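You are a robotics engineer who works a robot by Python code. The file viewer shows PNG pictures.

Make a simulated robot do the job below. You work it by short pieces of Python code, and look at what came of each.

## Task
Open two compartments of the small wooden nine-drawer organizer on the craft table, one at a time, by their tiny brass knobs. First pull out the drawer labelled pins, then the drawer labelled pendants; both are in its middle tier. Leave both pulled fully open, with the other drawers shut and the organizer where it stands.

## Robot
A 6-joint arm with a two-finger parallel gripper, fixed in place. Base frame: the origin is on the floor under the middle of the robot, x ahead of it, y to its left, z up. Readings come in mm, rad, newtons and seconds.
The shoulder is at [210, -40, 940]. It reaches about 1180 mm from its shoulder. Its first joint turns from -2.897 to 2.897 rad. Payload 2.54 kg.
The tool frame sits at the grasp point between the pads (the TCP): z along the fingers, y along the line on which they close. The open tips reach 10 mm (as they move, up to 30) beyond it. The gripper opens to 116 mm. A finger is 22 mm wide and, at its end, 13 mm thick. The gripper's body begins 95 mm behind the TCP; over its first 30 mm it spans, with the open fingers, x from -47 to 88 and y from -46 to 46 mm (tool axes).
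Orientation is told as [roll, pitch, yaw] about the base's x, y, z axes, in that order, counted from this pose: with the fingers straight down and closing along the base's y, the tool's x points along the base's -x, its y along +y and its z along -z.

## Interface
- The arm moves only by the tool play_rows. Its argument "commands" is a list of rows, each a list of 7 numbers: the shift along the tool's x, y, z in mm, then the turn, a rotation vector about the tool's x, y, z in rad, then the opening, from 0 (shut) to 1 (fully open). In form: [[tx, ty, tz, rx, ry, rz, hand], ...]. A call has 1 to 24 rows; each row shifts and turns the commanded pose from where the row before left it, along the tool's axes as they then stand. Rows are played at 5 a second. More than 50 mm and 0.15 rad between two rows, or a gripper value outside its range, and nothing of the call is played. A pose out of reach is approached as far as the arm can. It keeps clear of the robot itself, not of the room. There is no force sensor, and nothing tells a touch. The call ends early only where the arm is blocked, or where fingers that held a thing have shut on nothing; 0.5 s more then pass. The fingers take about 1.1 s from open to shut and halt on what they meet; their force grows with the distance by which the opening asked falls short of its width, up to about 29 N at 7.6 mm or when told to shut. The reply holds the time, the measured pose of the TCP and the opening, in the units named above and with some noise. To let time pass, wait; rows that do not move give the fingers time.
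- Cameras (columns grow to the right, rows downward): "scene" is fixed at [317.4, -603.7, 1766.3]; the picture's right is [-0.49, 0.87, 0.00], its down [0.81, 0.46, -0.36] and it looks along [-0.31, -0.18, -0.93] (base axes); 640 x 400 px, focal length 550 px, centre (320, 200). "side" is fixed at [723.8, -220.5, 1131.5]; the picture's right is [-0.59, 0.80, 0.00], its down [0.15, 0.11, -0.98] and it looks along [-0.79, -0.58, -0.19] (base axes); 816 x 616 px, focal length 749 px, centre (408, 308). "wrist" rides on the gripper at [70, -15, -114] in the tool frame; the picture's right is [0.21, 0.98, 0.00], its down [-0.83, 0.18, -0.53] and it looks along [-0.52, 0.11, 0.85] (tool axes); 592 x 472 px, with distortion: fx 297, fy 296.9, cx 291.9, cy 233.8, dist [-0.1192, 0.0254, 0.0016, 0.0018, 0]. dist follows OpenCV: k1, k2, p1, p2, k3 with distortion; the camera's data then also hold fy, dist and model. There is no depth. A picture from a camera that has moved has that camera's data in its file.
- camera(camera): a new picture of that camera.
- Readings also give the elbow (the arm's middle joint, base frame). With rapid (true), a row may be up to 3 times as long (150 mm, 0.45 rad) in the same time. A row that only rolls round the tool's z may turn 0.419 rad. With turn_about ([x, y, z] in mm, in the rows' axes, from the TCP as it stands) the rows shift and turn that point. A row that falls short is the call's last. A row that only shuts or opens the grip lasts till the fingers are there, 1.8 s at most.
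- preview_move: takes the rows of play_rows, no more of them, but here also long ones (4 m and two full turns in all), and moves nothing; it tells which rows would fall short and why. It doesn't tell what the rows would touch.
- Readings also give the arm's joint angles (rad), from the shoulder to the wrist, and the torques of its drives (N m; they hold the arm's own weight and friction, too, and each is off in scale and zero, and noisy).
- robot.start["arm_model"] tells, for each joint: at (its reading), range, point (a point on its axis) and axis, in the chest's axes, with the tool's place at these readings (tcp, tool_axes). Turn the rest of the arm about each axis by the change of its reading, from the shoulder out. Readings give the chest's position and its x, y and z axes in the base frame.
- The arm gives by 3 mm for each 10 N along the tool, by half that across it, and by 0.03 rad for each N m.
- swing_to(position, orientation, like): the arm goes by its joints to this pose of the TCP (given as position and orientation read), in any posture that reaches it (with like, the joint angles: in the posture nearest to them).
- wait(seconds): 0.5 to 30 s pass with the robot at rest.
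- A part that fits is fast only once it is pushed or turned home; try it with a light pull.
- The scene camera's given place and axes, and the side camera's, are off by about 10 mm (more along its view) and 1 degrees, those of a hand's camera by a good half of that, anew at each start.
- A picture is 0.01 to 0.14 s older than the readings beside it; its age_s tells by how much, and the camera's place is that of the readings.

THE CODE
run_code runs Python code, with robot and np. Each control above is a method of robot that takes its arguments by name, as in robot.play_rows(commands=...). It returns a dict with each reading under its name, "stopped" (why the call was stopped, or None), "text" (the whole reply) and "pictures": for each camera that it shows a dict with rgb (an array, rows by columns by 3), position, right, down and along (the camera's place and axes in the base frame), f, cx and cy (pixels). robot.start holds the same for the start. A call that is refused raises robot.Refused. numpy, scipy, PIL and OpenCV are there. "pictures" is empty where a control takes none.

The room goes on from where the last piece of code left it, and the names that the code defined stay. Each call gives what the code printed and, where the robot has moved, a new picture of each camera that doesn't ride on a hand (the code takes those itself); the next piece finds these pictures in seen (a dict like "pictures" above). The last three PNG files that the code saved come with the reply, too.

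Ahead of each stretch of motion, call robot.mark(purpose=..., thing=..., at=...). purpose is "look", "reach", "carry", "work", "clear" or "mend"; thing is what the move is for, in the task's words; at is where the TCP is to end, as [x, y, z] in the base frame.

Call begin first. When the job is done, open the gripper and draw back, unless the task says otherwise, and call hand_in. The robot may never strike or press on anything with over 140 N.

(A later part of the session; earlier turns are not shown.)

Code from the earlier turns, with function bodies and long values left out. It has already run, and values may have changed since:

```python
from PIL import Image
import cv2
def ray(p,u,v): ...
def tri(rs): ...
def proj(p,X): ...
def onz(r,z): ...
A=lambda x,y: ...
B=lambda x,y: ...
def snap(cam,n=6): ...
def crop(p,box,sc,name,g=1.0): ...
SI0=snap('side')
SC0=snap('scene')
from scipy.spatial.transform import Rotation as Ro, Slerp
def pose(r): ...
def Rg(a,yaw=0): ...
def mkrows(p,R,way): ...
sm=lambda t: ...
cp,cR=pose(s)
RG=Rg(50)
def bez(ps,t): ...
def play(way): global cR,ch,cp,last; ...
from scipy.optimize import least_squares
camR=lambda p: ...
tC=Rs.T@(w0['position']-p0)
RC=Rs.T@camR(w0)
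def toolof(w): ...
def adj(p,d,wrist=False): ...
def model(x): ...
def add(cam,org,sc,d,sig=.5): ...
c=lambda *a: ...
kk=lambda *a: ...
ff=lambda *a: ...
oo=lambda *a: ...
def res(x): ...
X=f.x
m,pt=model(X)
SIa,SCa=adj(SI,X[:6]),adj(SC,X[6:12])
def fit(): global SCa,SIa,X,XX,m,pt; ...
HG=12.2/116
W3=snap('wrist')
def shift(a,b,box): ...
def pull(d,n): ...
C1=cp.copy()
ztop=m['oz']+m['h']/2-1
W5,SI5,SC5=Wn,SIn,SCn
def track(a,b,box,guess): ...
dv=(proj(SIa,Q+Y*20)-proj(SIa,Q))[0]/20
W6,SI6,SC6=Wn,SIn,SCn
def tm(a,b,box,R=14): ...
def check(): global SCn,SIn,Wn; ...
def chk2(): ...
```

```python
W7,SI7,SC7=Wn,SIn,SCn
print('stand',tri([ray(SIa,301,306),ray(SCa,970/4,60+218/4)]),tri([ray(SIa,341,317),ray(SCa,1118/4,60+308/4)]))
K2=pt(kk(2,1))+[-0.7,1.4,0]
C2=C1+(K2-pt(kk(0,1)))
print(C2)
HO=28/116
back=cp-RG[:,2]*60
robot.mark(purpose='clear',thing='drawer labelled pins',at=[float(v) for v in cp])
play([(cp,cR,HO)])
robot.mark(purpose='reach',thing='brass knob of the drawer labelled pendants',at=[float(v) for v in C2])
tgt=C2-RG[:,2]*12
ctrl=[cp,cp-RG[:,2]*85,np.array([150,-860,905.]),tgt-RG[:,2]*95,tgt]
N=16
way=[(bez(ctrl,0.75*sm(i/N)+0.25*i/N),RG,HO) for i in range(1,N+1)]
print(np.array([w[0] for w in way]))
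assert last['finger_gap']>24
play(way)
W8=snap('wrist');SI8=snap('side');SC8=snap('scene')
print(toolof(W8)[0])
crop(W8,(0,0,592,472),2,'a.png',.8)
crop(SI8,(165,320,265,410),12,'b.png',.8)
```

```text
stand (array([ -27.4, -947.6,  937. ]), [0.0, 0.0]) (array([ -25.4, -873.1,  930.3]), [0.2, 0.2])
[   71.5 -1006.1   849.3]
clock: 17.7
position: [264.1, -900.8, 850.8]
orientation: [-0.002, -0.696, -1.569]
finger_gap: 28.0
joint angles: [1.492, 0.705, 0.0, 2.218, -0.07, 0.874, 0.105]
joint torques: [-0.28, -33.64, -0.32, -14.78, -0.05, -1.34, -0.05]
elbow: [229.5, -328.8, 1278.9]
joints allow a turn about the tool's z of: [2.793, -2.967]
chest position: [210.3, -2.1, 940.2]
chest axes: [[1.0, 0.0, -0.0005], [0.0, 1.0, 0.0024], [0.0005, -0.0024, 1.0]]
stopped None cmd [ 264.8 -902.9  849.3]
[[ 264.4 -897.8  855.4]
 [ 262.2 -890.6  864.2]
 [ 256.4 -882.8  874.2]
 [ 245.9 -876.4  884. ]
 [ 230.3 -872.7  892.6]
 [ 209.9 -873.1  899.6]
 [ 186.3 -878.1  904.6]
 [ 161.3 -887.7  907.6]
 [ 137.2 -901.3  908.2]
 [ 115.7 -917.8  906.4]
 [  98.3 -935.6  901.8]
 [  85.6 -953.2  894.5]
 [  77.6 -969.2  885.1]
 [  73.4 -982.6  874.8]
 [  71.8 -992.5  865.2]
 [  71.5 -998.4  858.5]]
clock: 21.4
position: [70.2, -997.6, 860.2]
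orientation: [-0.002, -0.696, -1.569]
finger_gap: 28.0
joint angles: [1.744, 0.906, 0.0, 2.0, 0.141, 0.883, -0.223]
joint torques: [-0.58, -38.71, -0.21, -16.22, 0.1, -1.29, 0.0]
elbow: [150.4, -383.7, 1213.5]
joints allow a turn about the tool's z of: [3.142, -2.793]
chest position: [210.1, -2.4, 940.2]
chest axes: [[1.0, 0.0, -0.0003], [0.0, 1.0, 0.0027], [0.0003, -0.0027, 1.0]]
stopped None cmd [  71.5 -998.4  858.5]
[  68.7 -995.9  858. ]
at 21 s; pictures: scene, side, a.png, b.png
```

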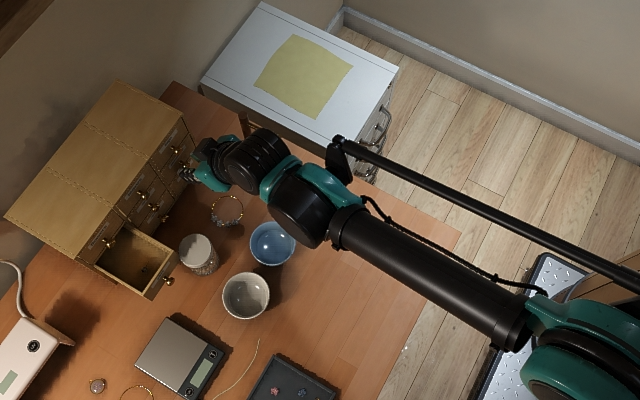

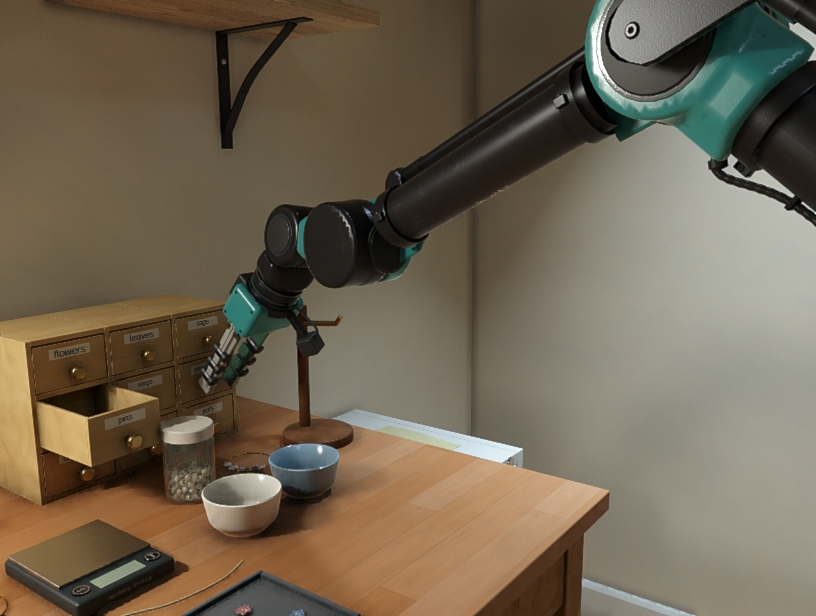

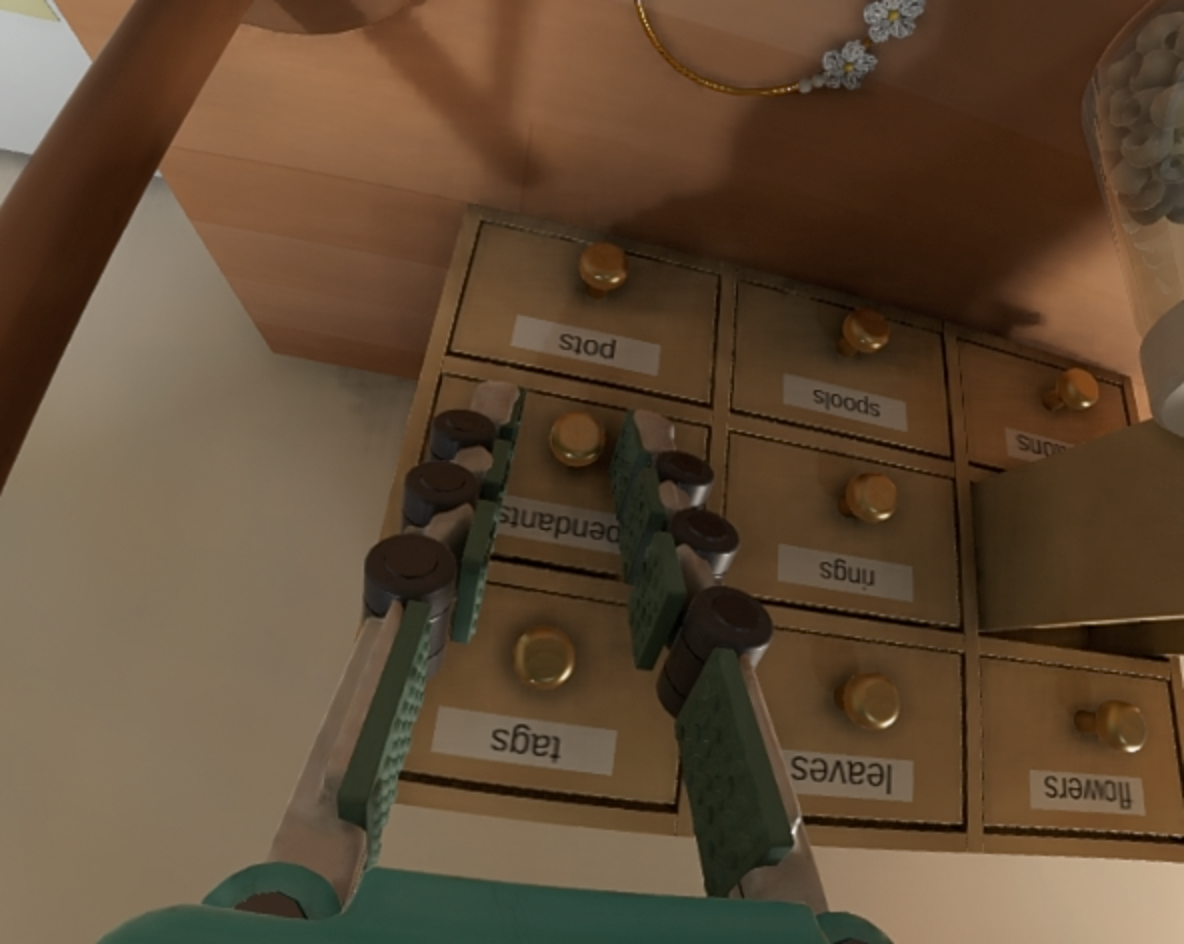

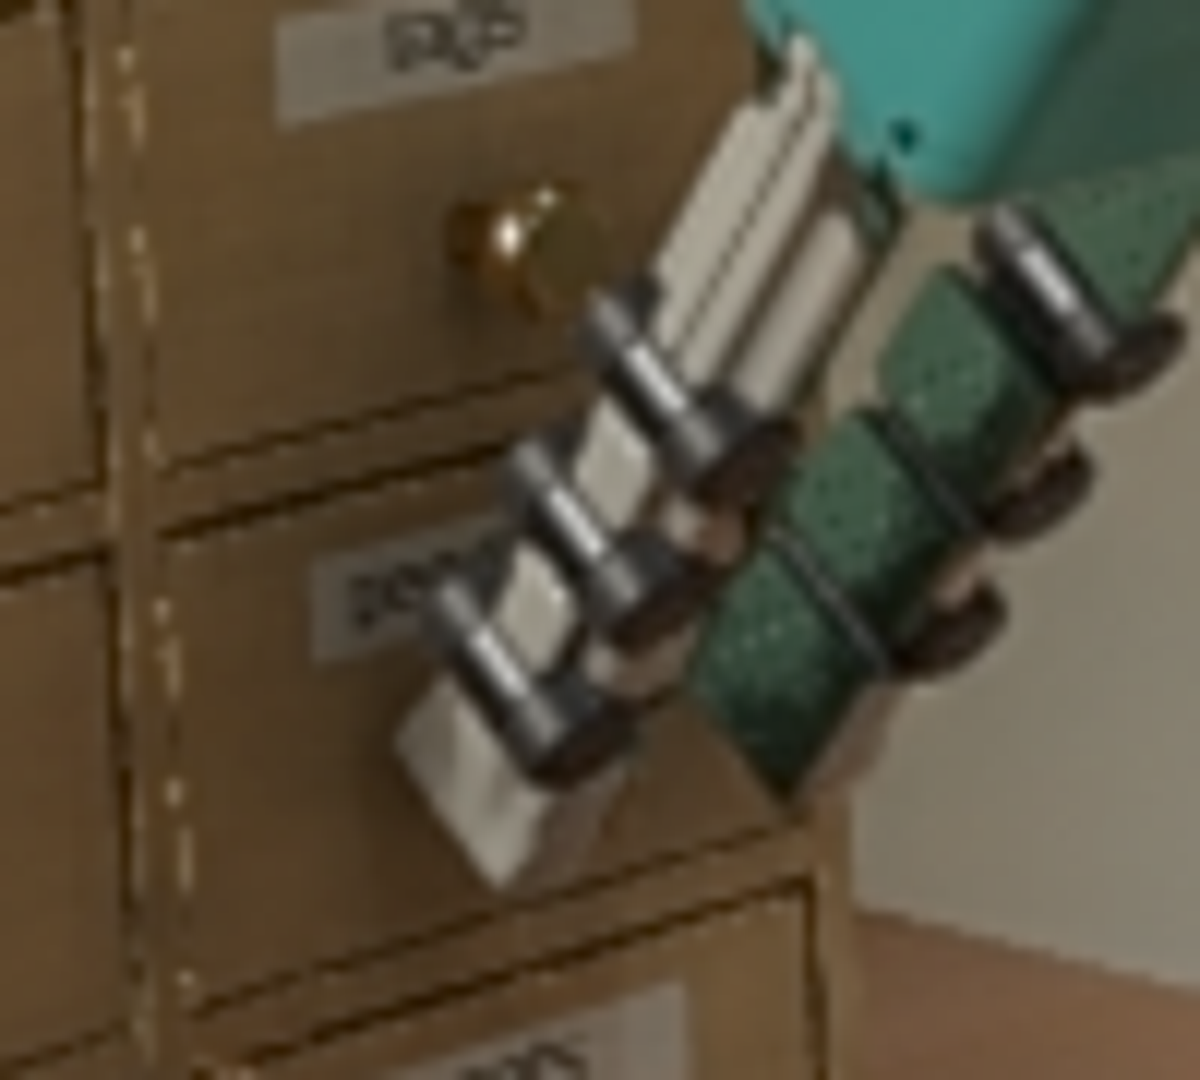

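```python
o8={c(2,0,-1,-1):(481,221),c(2,0,1,-1):(719,275),c(2,0,1,1):(713,406),c(2,0,-1,1):(446,353),c(2,1,-1,-1):(441,374),c(2,1,1,-1):(711,427),c(1,0,-1,-1):(737,280),c(1,0,1,-1):(943,333),c(1,0,1,1):(952,458),c(1,0,-1,1):(731,410),c(1,1,-1,-1):(729,431),c(1,1,1,-1):(955,478),c(1,1,1,1):(963,631),c(1,2,1,-1):(964,653),c(1,2,1,1):(966,828),c(0,2,-1,1):(984,829),c(0,2,-1,-1):(981,656),c(2,2,1,1):(676,810),kk(2,0):(603,266),kk(2,1):(577,438),kk(2,2):(544,657),kk(1,0):(866,331),kk(1,1):(872,497),kk(1,2):(871,701),kk(0,2):(1121,726),kk(0,0):(1077,389)}
def camat(p,R):
    q=dict(W8);q['position']=p+R@tC;q['right'],q['down'],q['along']=(R@RC).T;return adj(q,X[12:18])
p8,R8=toolof(W8)
PT=np.array([pt(k) for k in o8]);UV=np.array(list(o8.values()))/2
f=least_squares(lambda d:np.r_[((proj(camat(p8+d[:3],Ro.from_rotvec(d[3:]).as_matrix()@R8),PT)-UV)/.6).ravel(),d/[5,5,5,.003,.003,.01]],np.zeros(6),x_scale='jac')
print(f.x.round(3).tolist(),f.fun.std())
p8r,R8r=p8+f.x[:3],Ro.from_rotvec(f.x[3:]).as_matrix()@R8
kt=R8r.T@(pt(kk(2,1))-p8r);print('knob in tool',kt,'clear',(p8r+R8r@[-10.6,0,29.7])[1]-m['oy'])
print('shift world',RG@(kt-[-4.1,0,22.3]),'plan',C2-cp)
print('pins',tm(SI7,SI8,(78,411,98,437)),'case',shift(SI7,SI8,(5,325,40,360)))
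```

```text
[0.593, -3.017, 0.259, 0.003, -0.001, -0.005] 0.7140783512965984
knob in tool [-3.7  3.  34.2] clear 11.281928096621414
shift world [ 3.  -7.3 -9.4] plan [ 0.  -7.7 -9.2]
pins [-0.01, 0.06, 1.0] case [-0.02, 0.0, 1.0]
at 21 s; pictures: none, as the robot has not moved
```

```python
a=cp.copy();tgt=cp+np.array([2.0,-7.0,-9.3])
play([(a+(tgt-a)*sm(i/3),RG,HO) for i in (1,2,3)])
W9=snap('wrist')
def knob_in_tool(Wx):
    ks=[];uv=[]
    for k,u in o8.items():
        u=np.array(u)/2;x,y=int(u[0]),int(u[1])
        if x>560 or k in (c(2,1,1,-1),c(2,1,-1,-1),c(2,2,1,1),c(1,1,-1,-1)):continue
        h=15 if k[0]=='k' else 10
        t=tm(W8,Wx,(x-h,y-h,x+h,y+h),20)
        if t[2]>.85:ks.append(pt(k));uv.append(u+t[:2])
    p,R=toolof(Wx)
    f=least_squares(lambda d:np.r_[((proj(camat(p+d[:3],Ro.from_rotvec(d[3:]).as_matrix()@R),np.array(ks))-np.array(uv))/.6).ravel(),d/[5,5,5,.003,.003,.01]],np.zeros(6),x_scale='jac',loss='soft_l1')
    p,R=p+f.x[:3],Ro.from_rotvec(f.x[3:]).as_matrix()@R
    print(len(ks),f.fun.std(),f.x.round(3).tolist(),'clear',(p+R@[-10.6,0,29.7])[1]-m['oy'])
    return R.T@(pt(kk(2,1))-p)
print(toolof(W9)[0],knob_in_tool(W9))
crop(W9,(190,120,390,320),5,'a.png',.8)
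```

```text
clock: 22.3
position: [72.5, -1002.6, 850.9]
orientation: [-0.002, -0.696, -1.569]
finger_gap: 28.0
joint angles: [1.738, 0.927, 0.0, 2.004, 0.136, 0.881, -0.216]
joint torques: [0.35, -39.49, -0.01, -16.52, 0.28, -1.19, -0.02]
elbow: [149.5, -387.3, 1207.3]
joints allow a turn about the tool's z of: [3.142, -2.793]
chest position: [210.1, -2.5, 940.2]
chest axes: [[1.0, 0.0, -0.0003], [0.0, 1.0, 0.0028], [0.0003, -0.0028, 1.0]]
stopped None cmd [   73.5 -1005.4   849.2]
22 0.8065241664481964 [-0.108, -1.432, -0.313, 0.001, -0.002, -0.006] clear 5.084524986481483
[   72.7 -1003.7   849.1] [-4.9 -0.4 23. ]
at 22 s; pictures: scene, side, a.png
```

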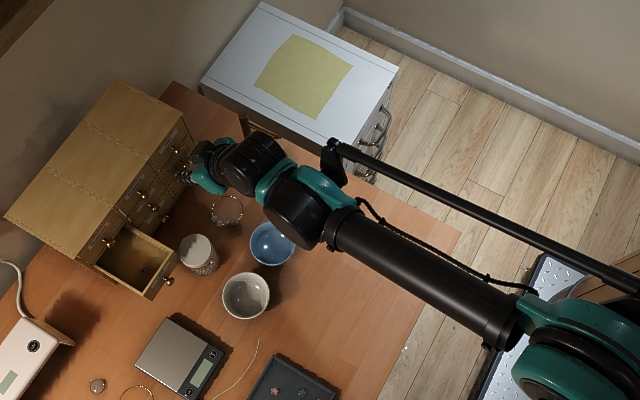

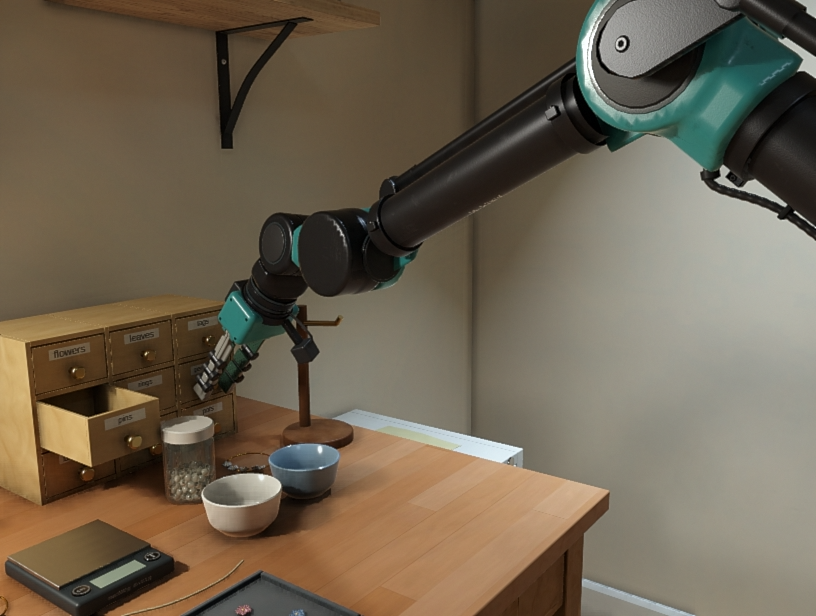

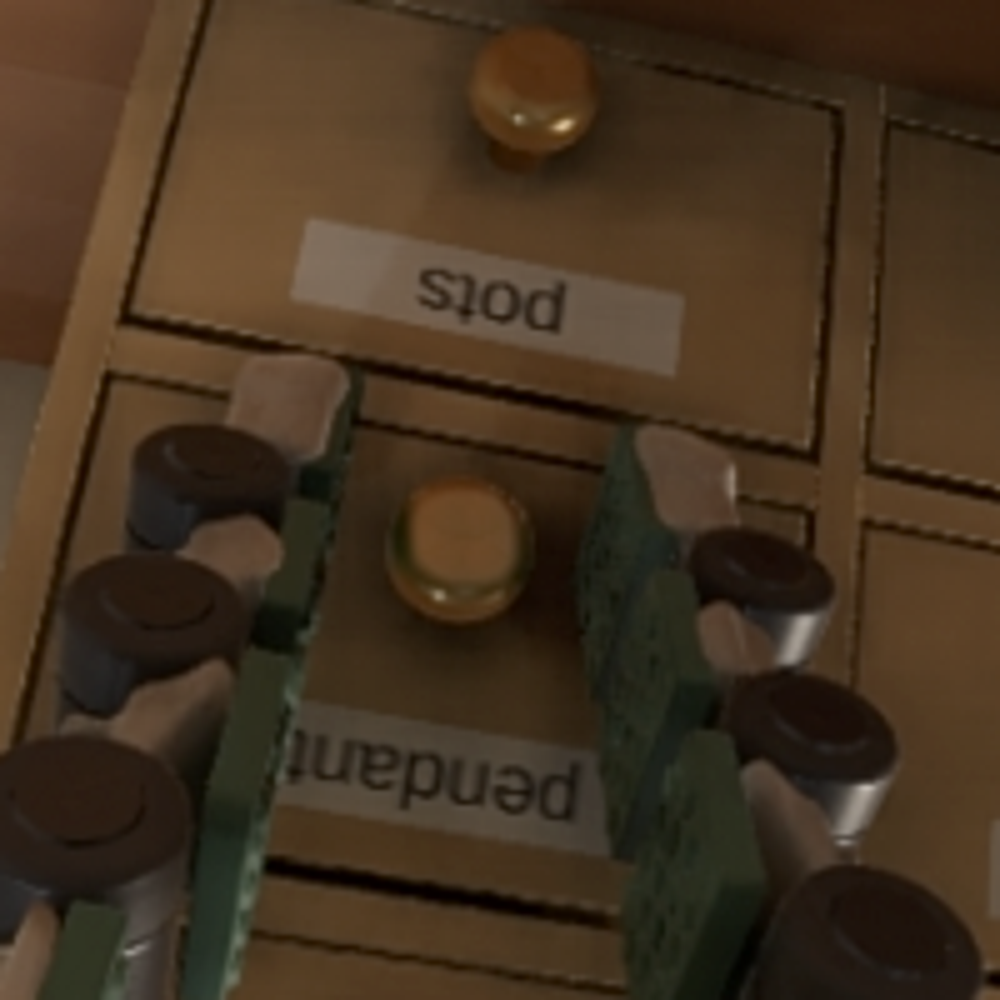

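```python
play([(cp,cR,HG)])
W10=snap('wrist',4);SI10=snap('side',4);SC10=snap('scene',4)
assert 14.5<last['finger_gap']<17
C2=cp.copy();E2=C2+np.array([-0.9,102.5,0])
robot.mark(purpose='work',thing='drawer labelled pendants',at=[float(v) for v in E2])
N=15
play([(C2+(E2-C2)*(0.9*sm(i/N)+0.1*i/N),RG,HG) for i in range(1,N+1)])
check()
print('since grip: BL',shift(SC10,SCn,(1,195,35,235)),'BR',shift(SC10,SCn,(98,68,138,105)),'knob',tm(W10,Wn,(272,218,294,246),6))
crop(SCn,(60,110,260,320),5,'b.png',.7)
crop(SIn,(0,280,340,520),3,'a.png',.8)
crop(Wn,(0,0,592,472),2,'c.png',.8)
```

```text
clock: 23.3
position: [72.3, -1002.6, 851.2]
orientation: [-0.004, -0.694, -1.572]
finger_gap: 15.9
joint angles: [1.738, 0.929, 0.0, 2.002, 0.134, 0.885, -0.215]
joint torques: [-3.39, -39.08, -0.39, -16.99, 0.72, -1.61, -0.01]
elbow: [149.5, -387.3, 1207.3]
joints allow a turn about the tool's z of: [3.142, -2.793]
chest position: [210.0, -2.5, 940.2]
chest axes: [[1.0, 0.0, -0.0003], [0.0, 1.0, 0.0028], [0.0003, -0.0028, 1.0]]
stopped None cmd [   73.5 -1005.4   849.2]
clock: 26.7
position: [72.7, -902.7, 851.2]
orientation: [-0.003, -0.698, -1.569]
finger_gap: 15.9
joint angles: [1.763, 0.726, 0.0, 2.199, 0.157, 0.885, -0.248]
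joint torques: [3.3, -35.47, -0.46, -13.3, -0.49, 0.56, -0.07]
elbow: [151.8, -331.1, 1272.5]
joints allow a turn about the tool's z of: [3.142, -2.618]
chest position: [210.1, -2.5, 940.2]
chest axes: [[1.0, -0.0001, -0.0004], [0.0001, 1.0, 0.0027], [0.0004, -0.0027, 1.0]]
stopped None cmd [  72.6 -902.9  849.2]
tool [  72.5 -903.1  849.8]
case side TL [2.11, 0.34, 1.0] BL [2.0, 0.62, 1.0] scene BL [1.67, 1.3, 0.99] BR [0.46, 0.34, 0.96]
since grip: BL [0.12, -0.05, 1.0] BR [0.36, 0.15, 0.98] knob [0.19, -0.14, 0.67]
at 27 s; pictures: scene, side, b.png, a.png, c.png
```

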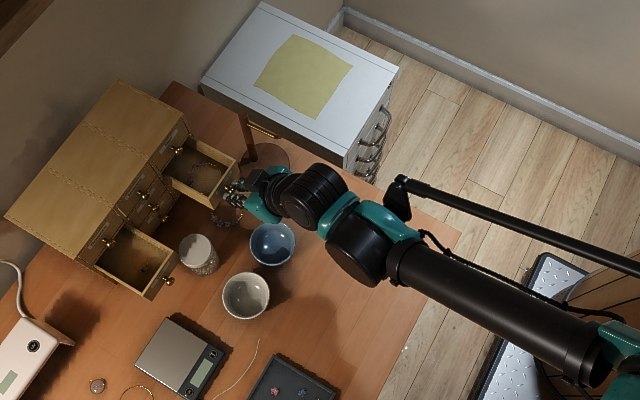

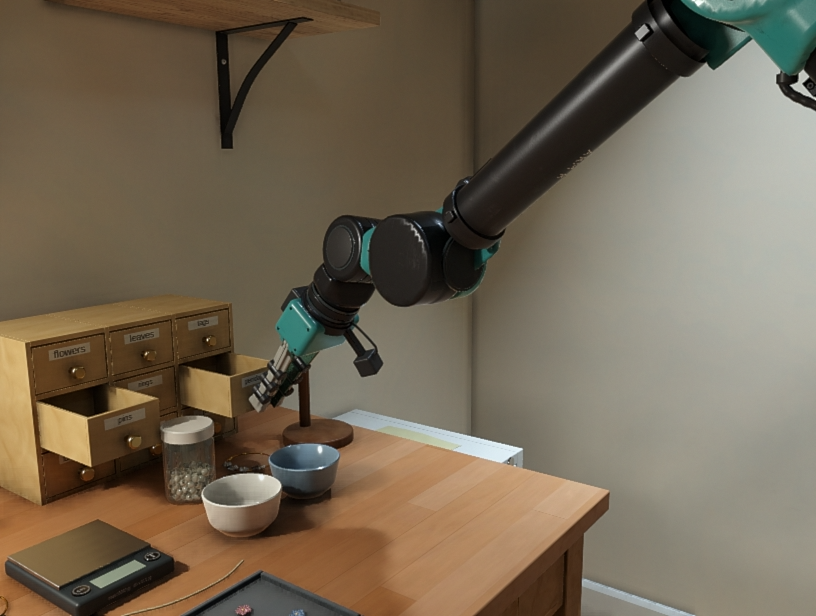

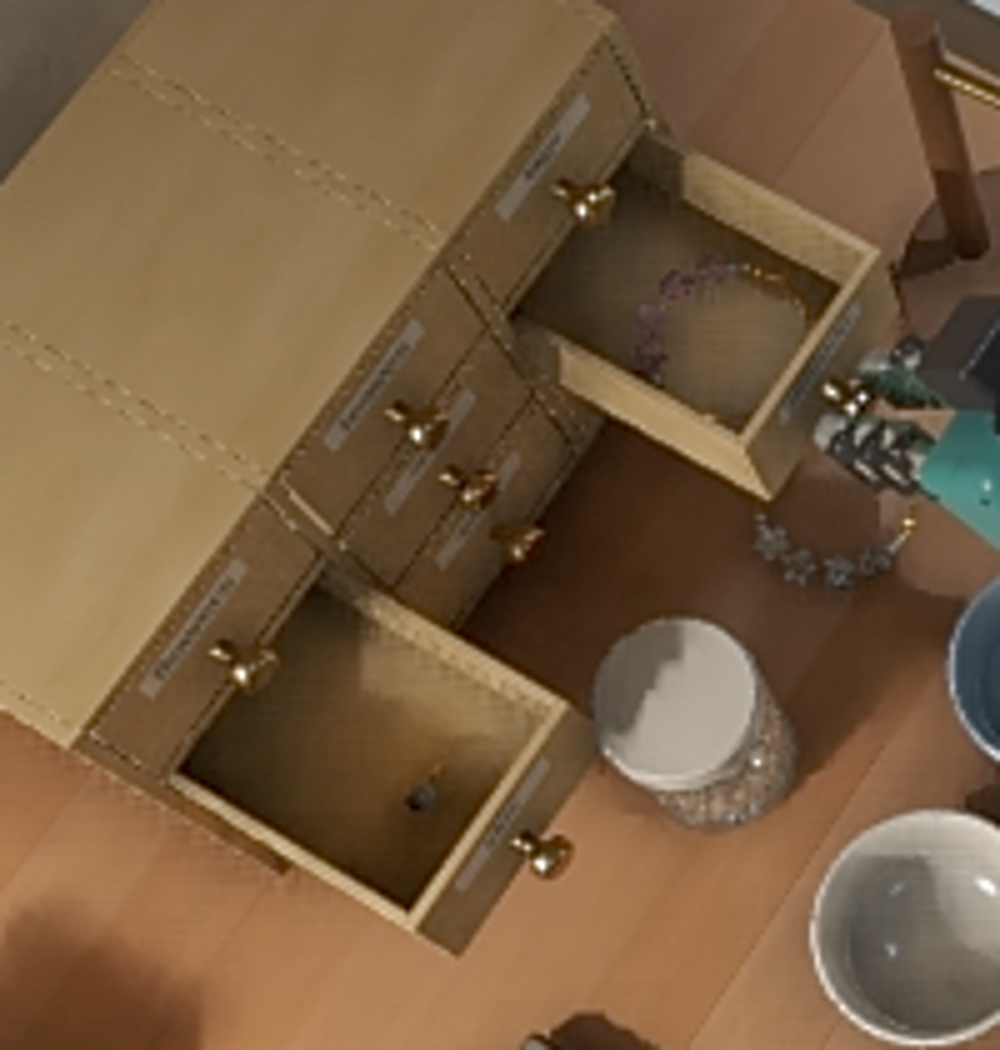

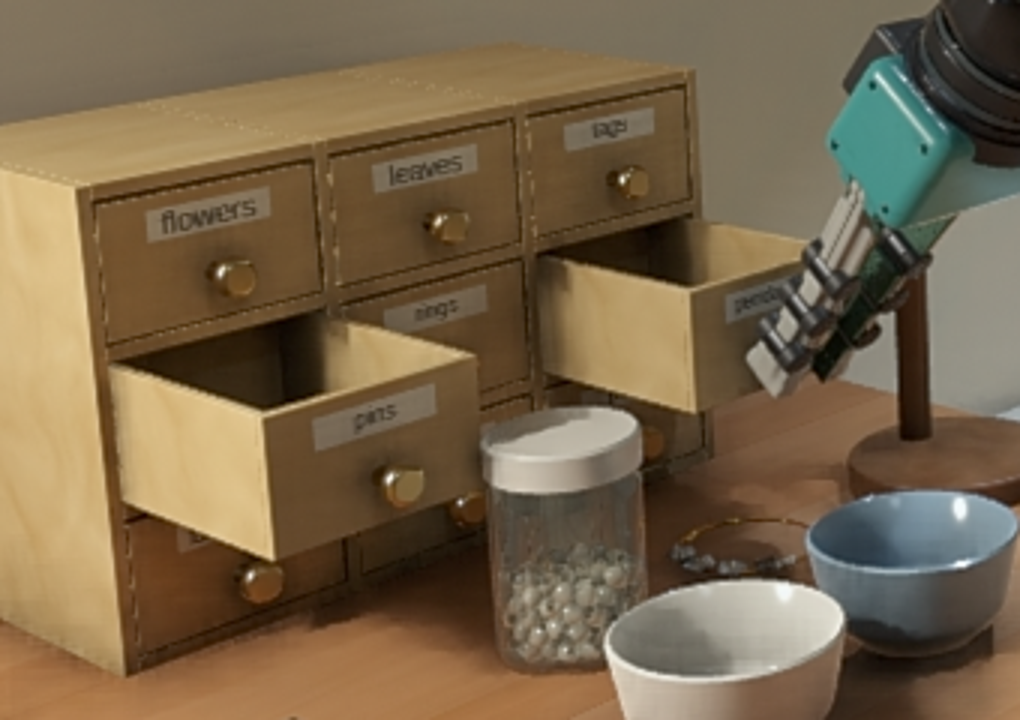

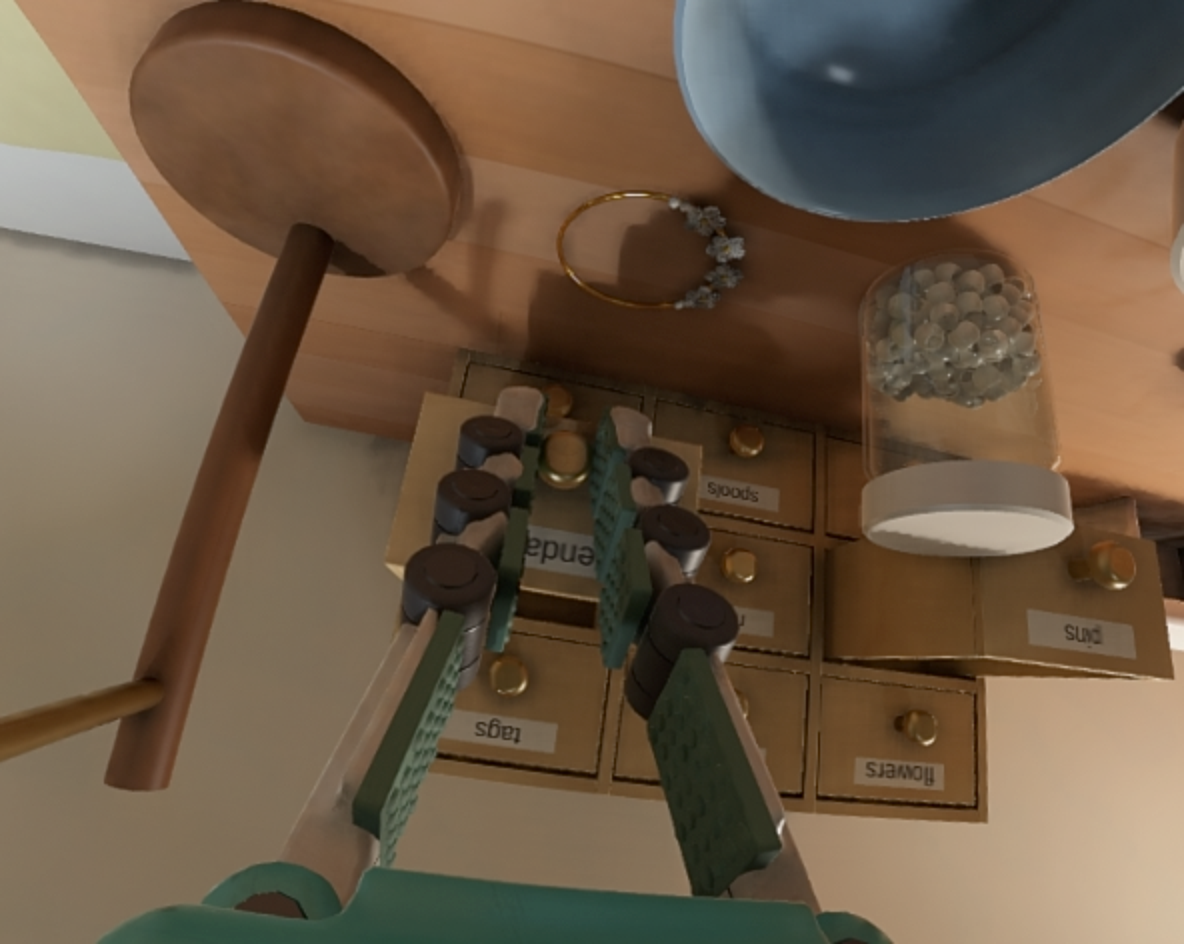

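```python
W11,SI11,SC11=Wn,SIn,SCn
S5=lambda u,v:ray(SCa,60+u/5,110+v/5)
fl,fr=onz(S5(68,748),m['oz']+m['Ht']/2),onz(S5(614,16),m['oz']+m['Ht']/2)
print('case front',fl,fr,'was',pt(oo(1,1,0)),pt(oo(-1,1,0)))
ex={}
for nm,uv in (('pins',(413,929)),('pins',(568,705)),('pend',(743,450)),('pend',(879,249))):
    q=onz(S5(*uv),ztop);ex[nm]=q[1]-np.interp(q[0],[fr[0],fl[0]],[fr[1],fl[1]]);print(nm,q,ex[nm])
assert abs(ex['pins']-ex['pend'])<3
a=cp.copy();E=a-RG[:,2]*150+np.array([15,10,0])
robot.mark(purpose='clear',thing='drawer labelled pendants',at=[float(v) for v in E])
N=9
play([(a,RG,32/116)]+[(bez([a,a-RG[:,2]*70,E],sm(i/N)),RG,(32+84*min(1,max(0,(i-2)/6)))/116) for i in range(1,N+1)])
check()
print('pins',tm(SI7,SIn,(78,411,98,437)),'pend',tm(SI11,SIn,(218,366,240,400)))
print('stand',tm(SI0,SIn,(290,375,360,442)),'bowls',tm(SI0,SIn,(225,470,345,540)))
crop(SCn,(60,110,260,320),5,'b.png',.7)
crop(SIn,(0,280,340,520),3,'a.png',.8)
Image.fromarray(np.hstack([cv2.resize(p['rgb'][405:515,145:225],None,fx=7,fy=7,interpolation=cv2.INTER_CUBIC) for p in(SI0,SIn)])).save('c.png')
```

```text
case front [  314.8 -1033.6   938.6] [   21.9 -1035.6   938.6] was [  314.7 -1037.6   938.6] [   21.8 -1037.1   938.6]
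pins [ 306.7 -934.8  869.4] 98.89575411929161
pins [ 220.1 -934.8  869.4] 99.42783253508355
pend [ 115.3 -935.4  869.4] 99.63838394727873
pend [  27.7 -936.4  869.4] 99.21620825170123
clock: 29.6
position: [87.5, -796.4, 966.2]
orientation: [-0.001, -0.7, -1.572]
finger_gap: 115.7
joint angles: [1.775, 0.382, 0.0, 2.096, 0.168, 0.887, -0.264]
joint torques: [0.17, -25.58, 0.01, -15.99, 0.36, -1.29, -0.17]
elbow: [178.0, -203.7, 1353.6]
joints allow a turn about the tool's z of: [3.142, -2.618]
chest position: [210.6, -1.4, 939.8]
chest axes: [[1.0, 0.0, -0.0003], [0.0, 1.0, 0.0018], [0.0003, -0.0018, 1.0]]
stopped None cmd [  87.6 -796.5  964.1]
tool [  87.5 -796.2  965.3]
case side TL [2.11, 0.34, 1.0] BL [1.91, 0.51, 0.99] scene BL [1.7, 1.25, 0.99] BR [0.54, 0.33, 0.96]
pins [-0.46, 0.14, 1.0] pend [0.21, 0.15, 1.0]
stand [-0.23, 0.07, 0.99] bowls [-0.23, -0.02, 0.99]
at 30 s; pictures: scene, side, b.png, a.png, c.png
```

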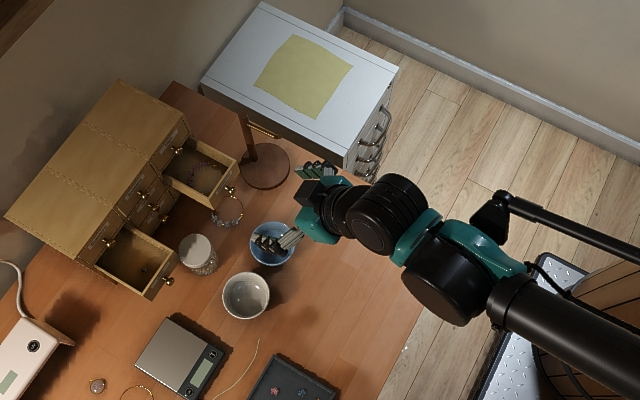

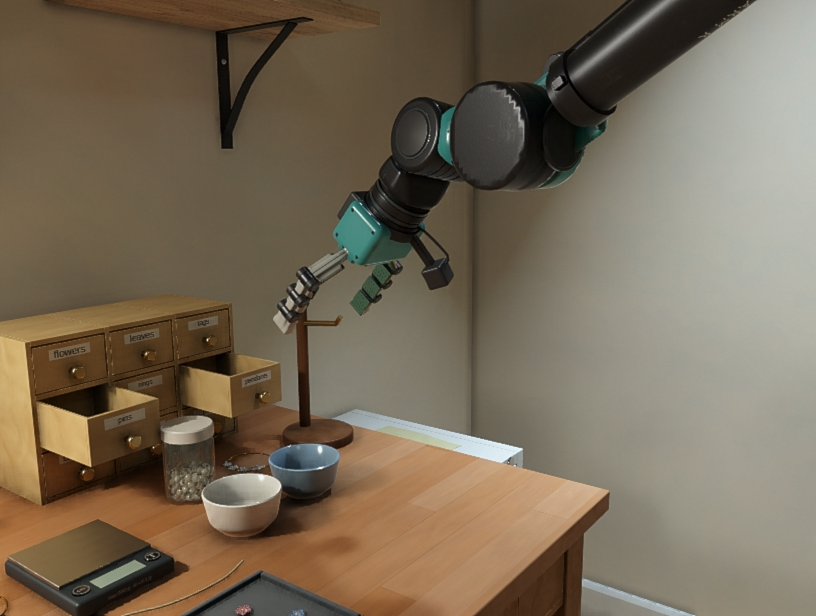

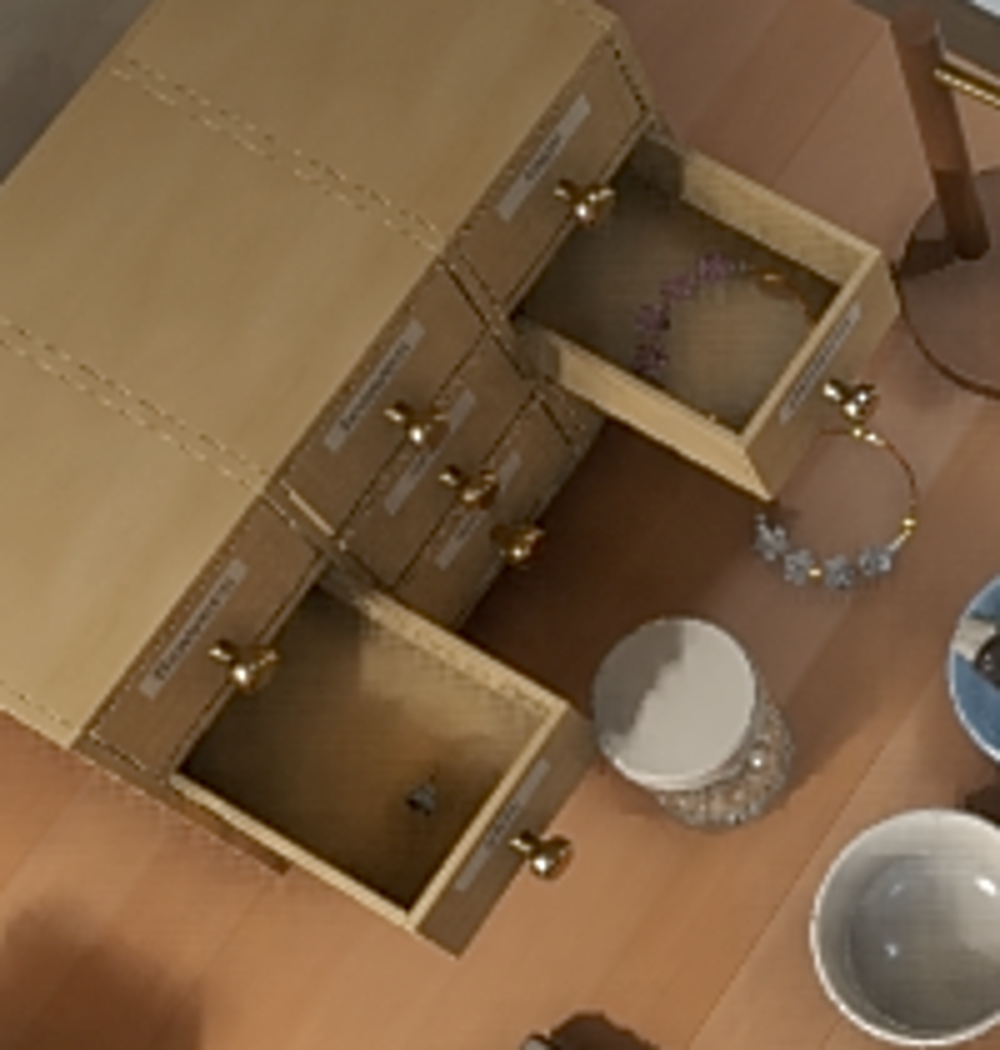

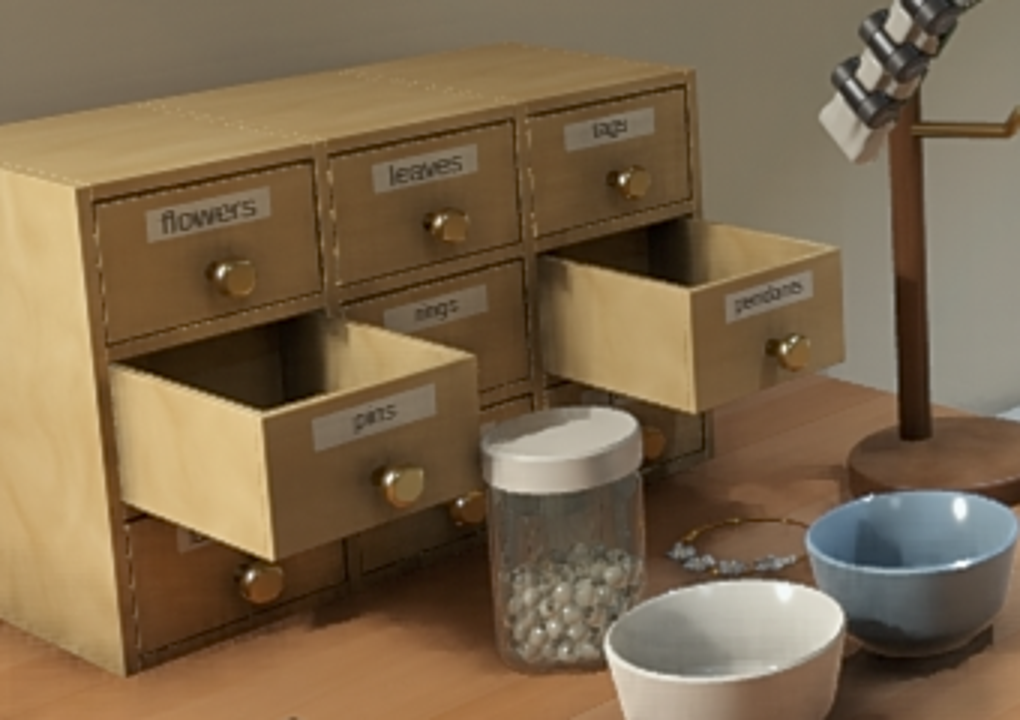

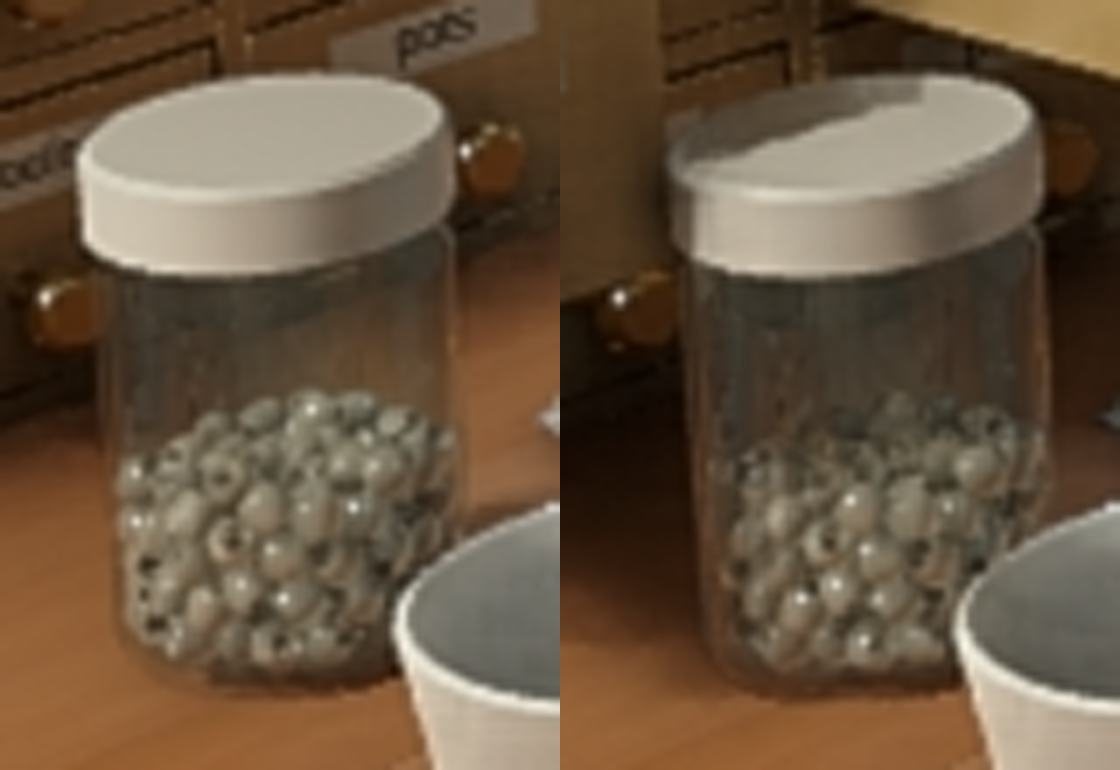

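Request:
hand_in()

```text
Handed in.
```

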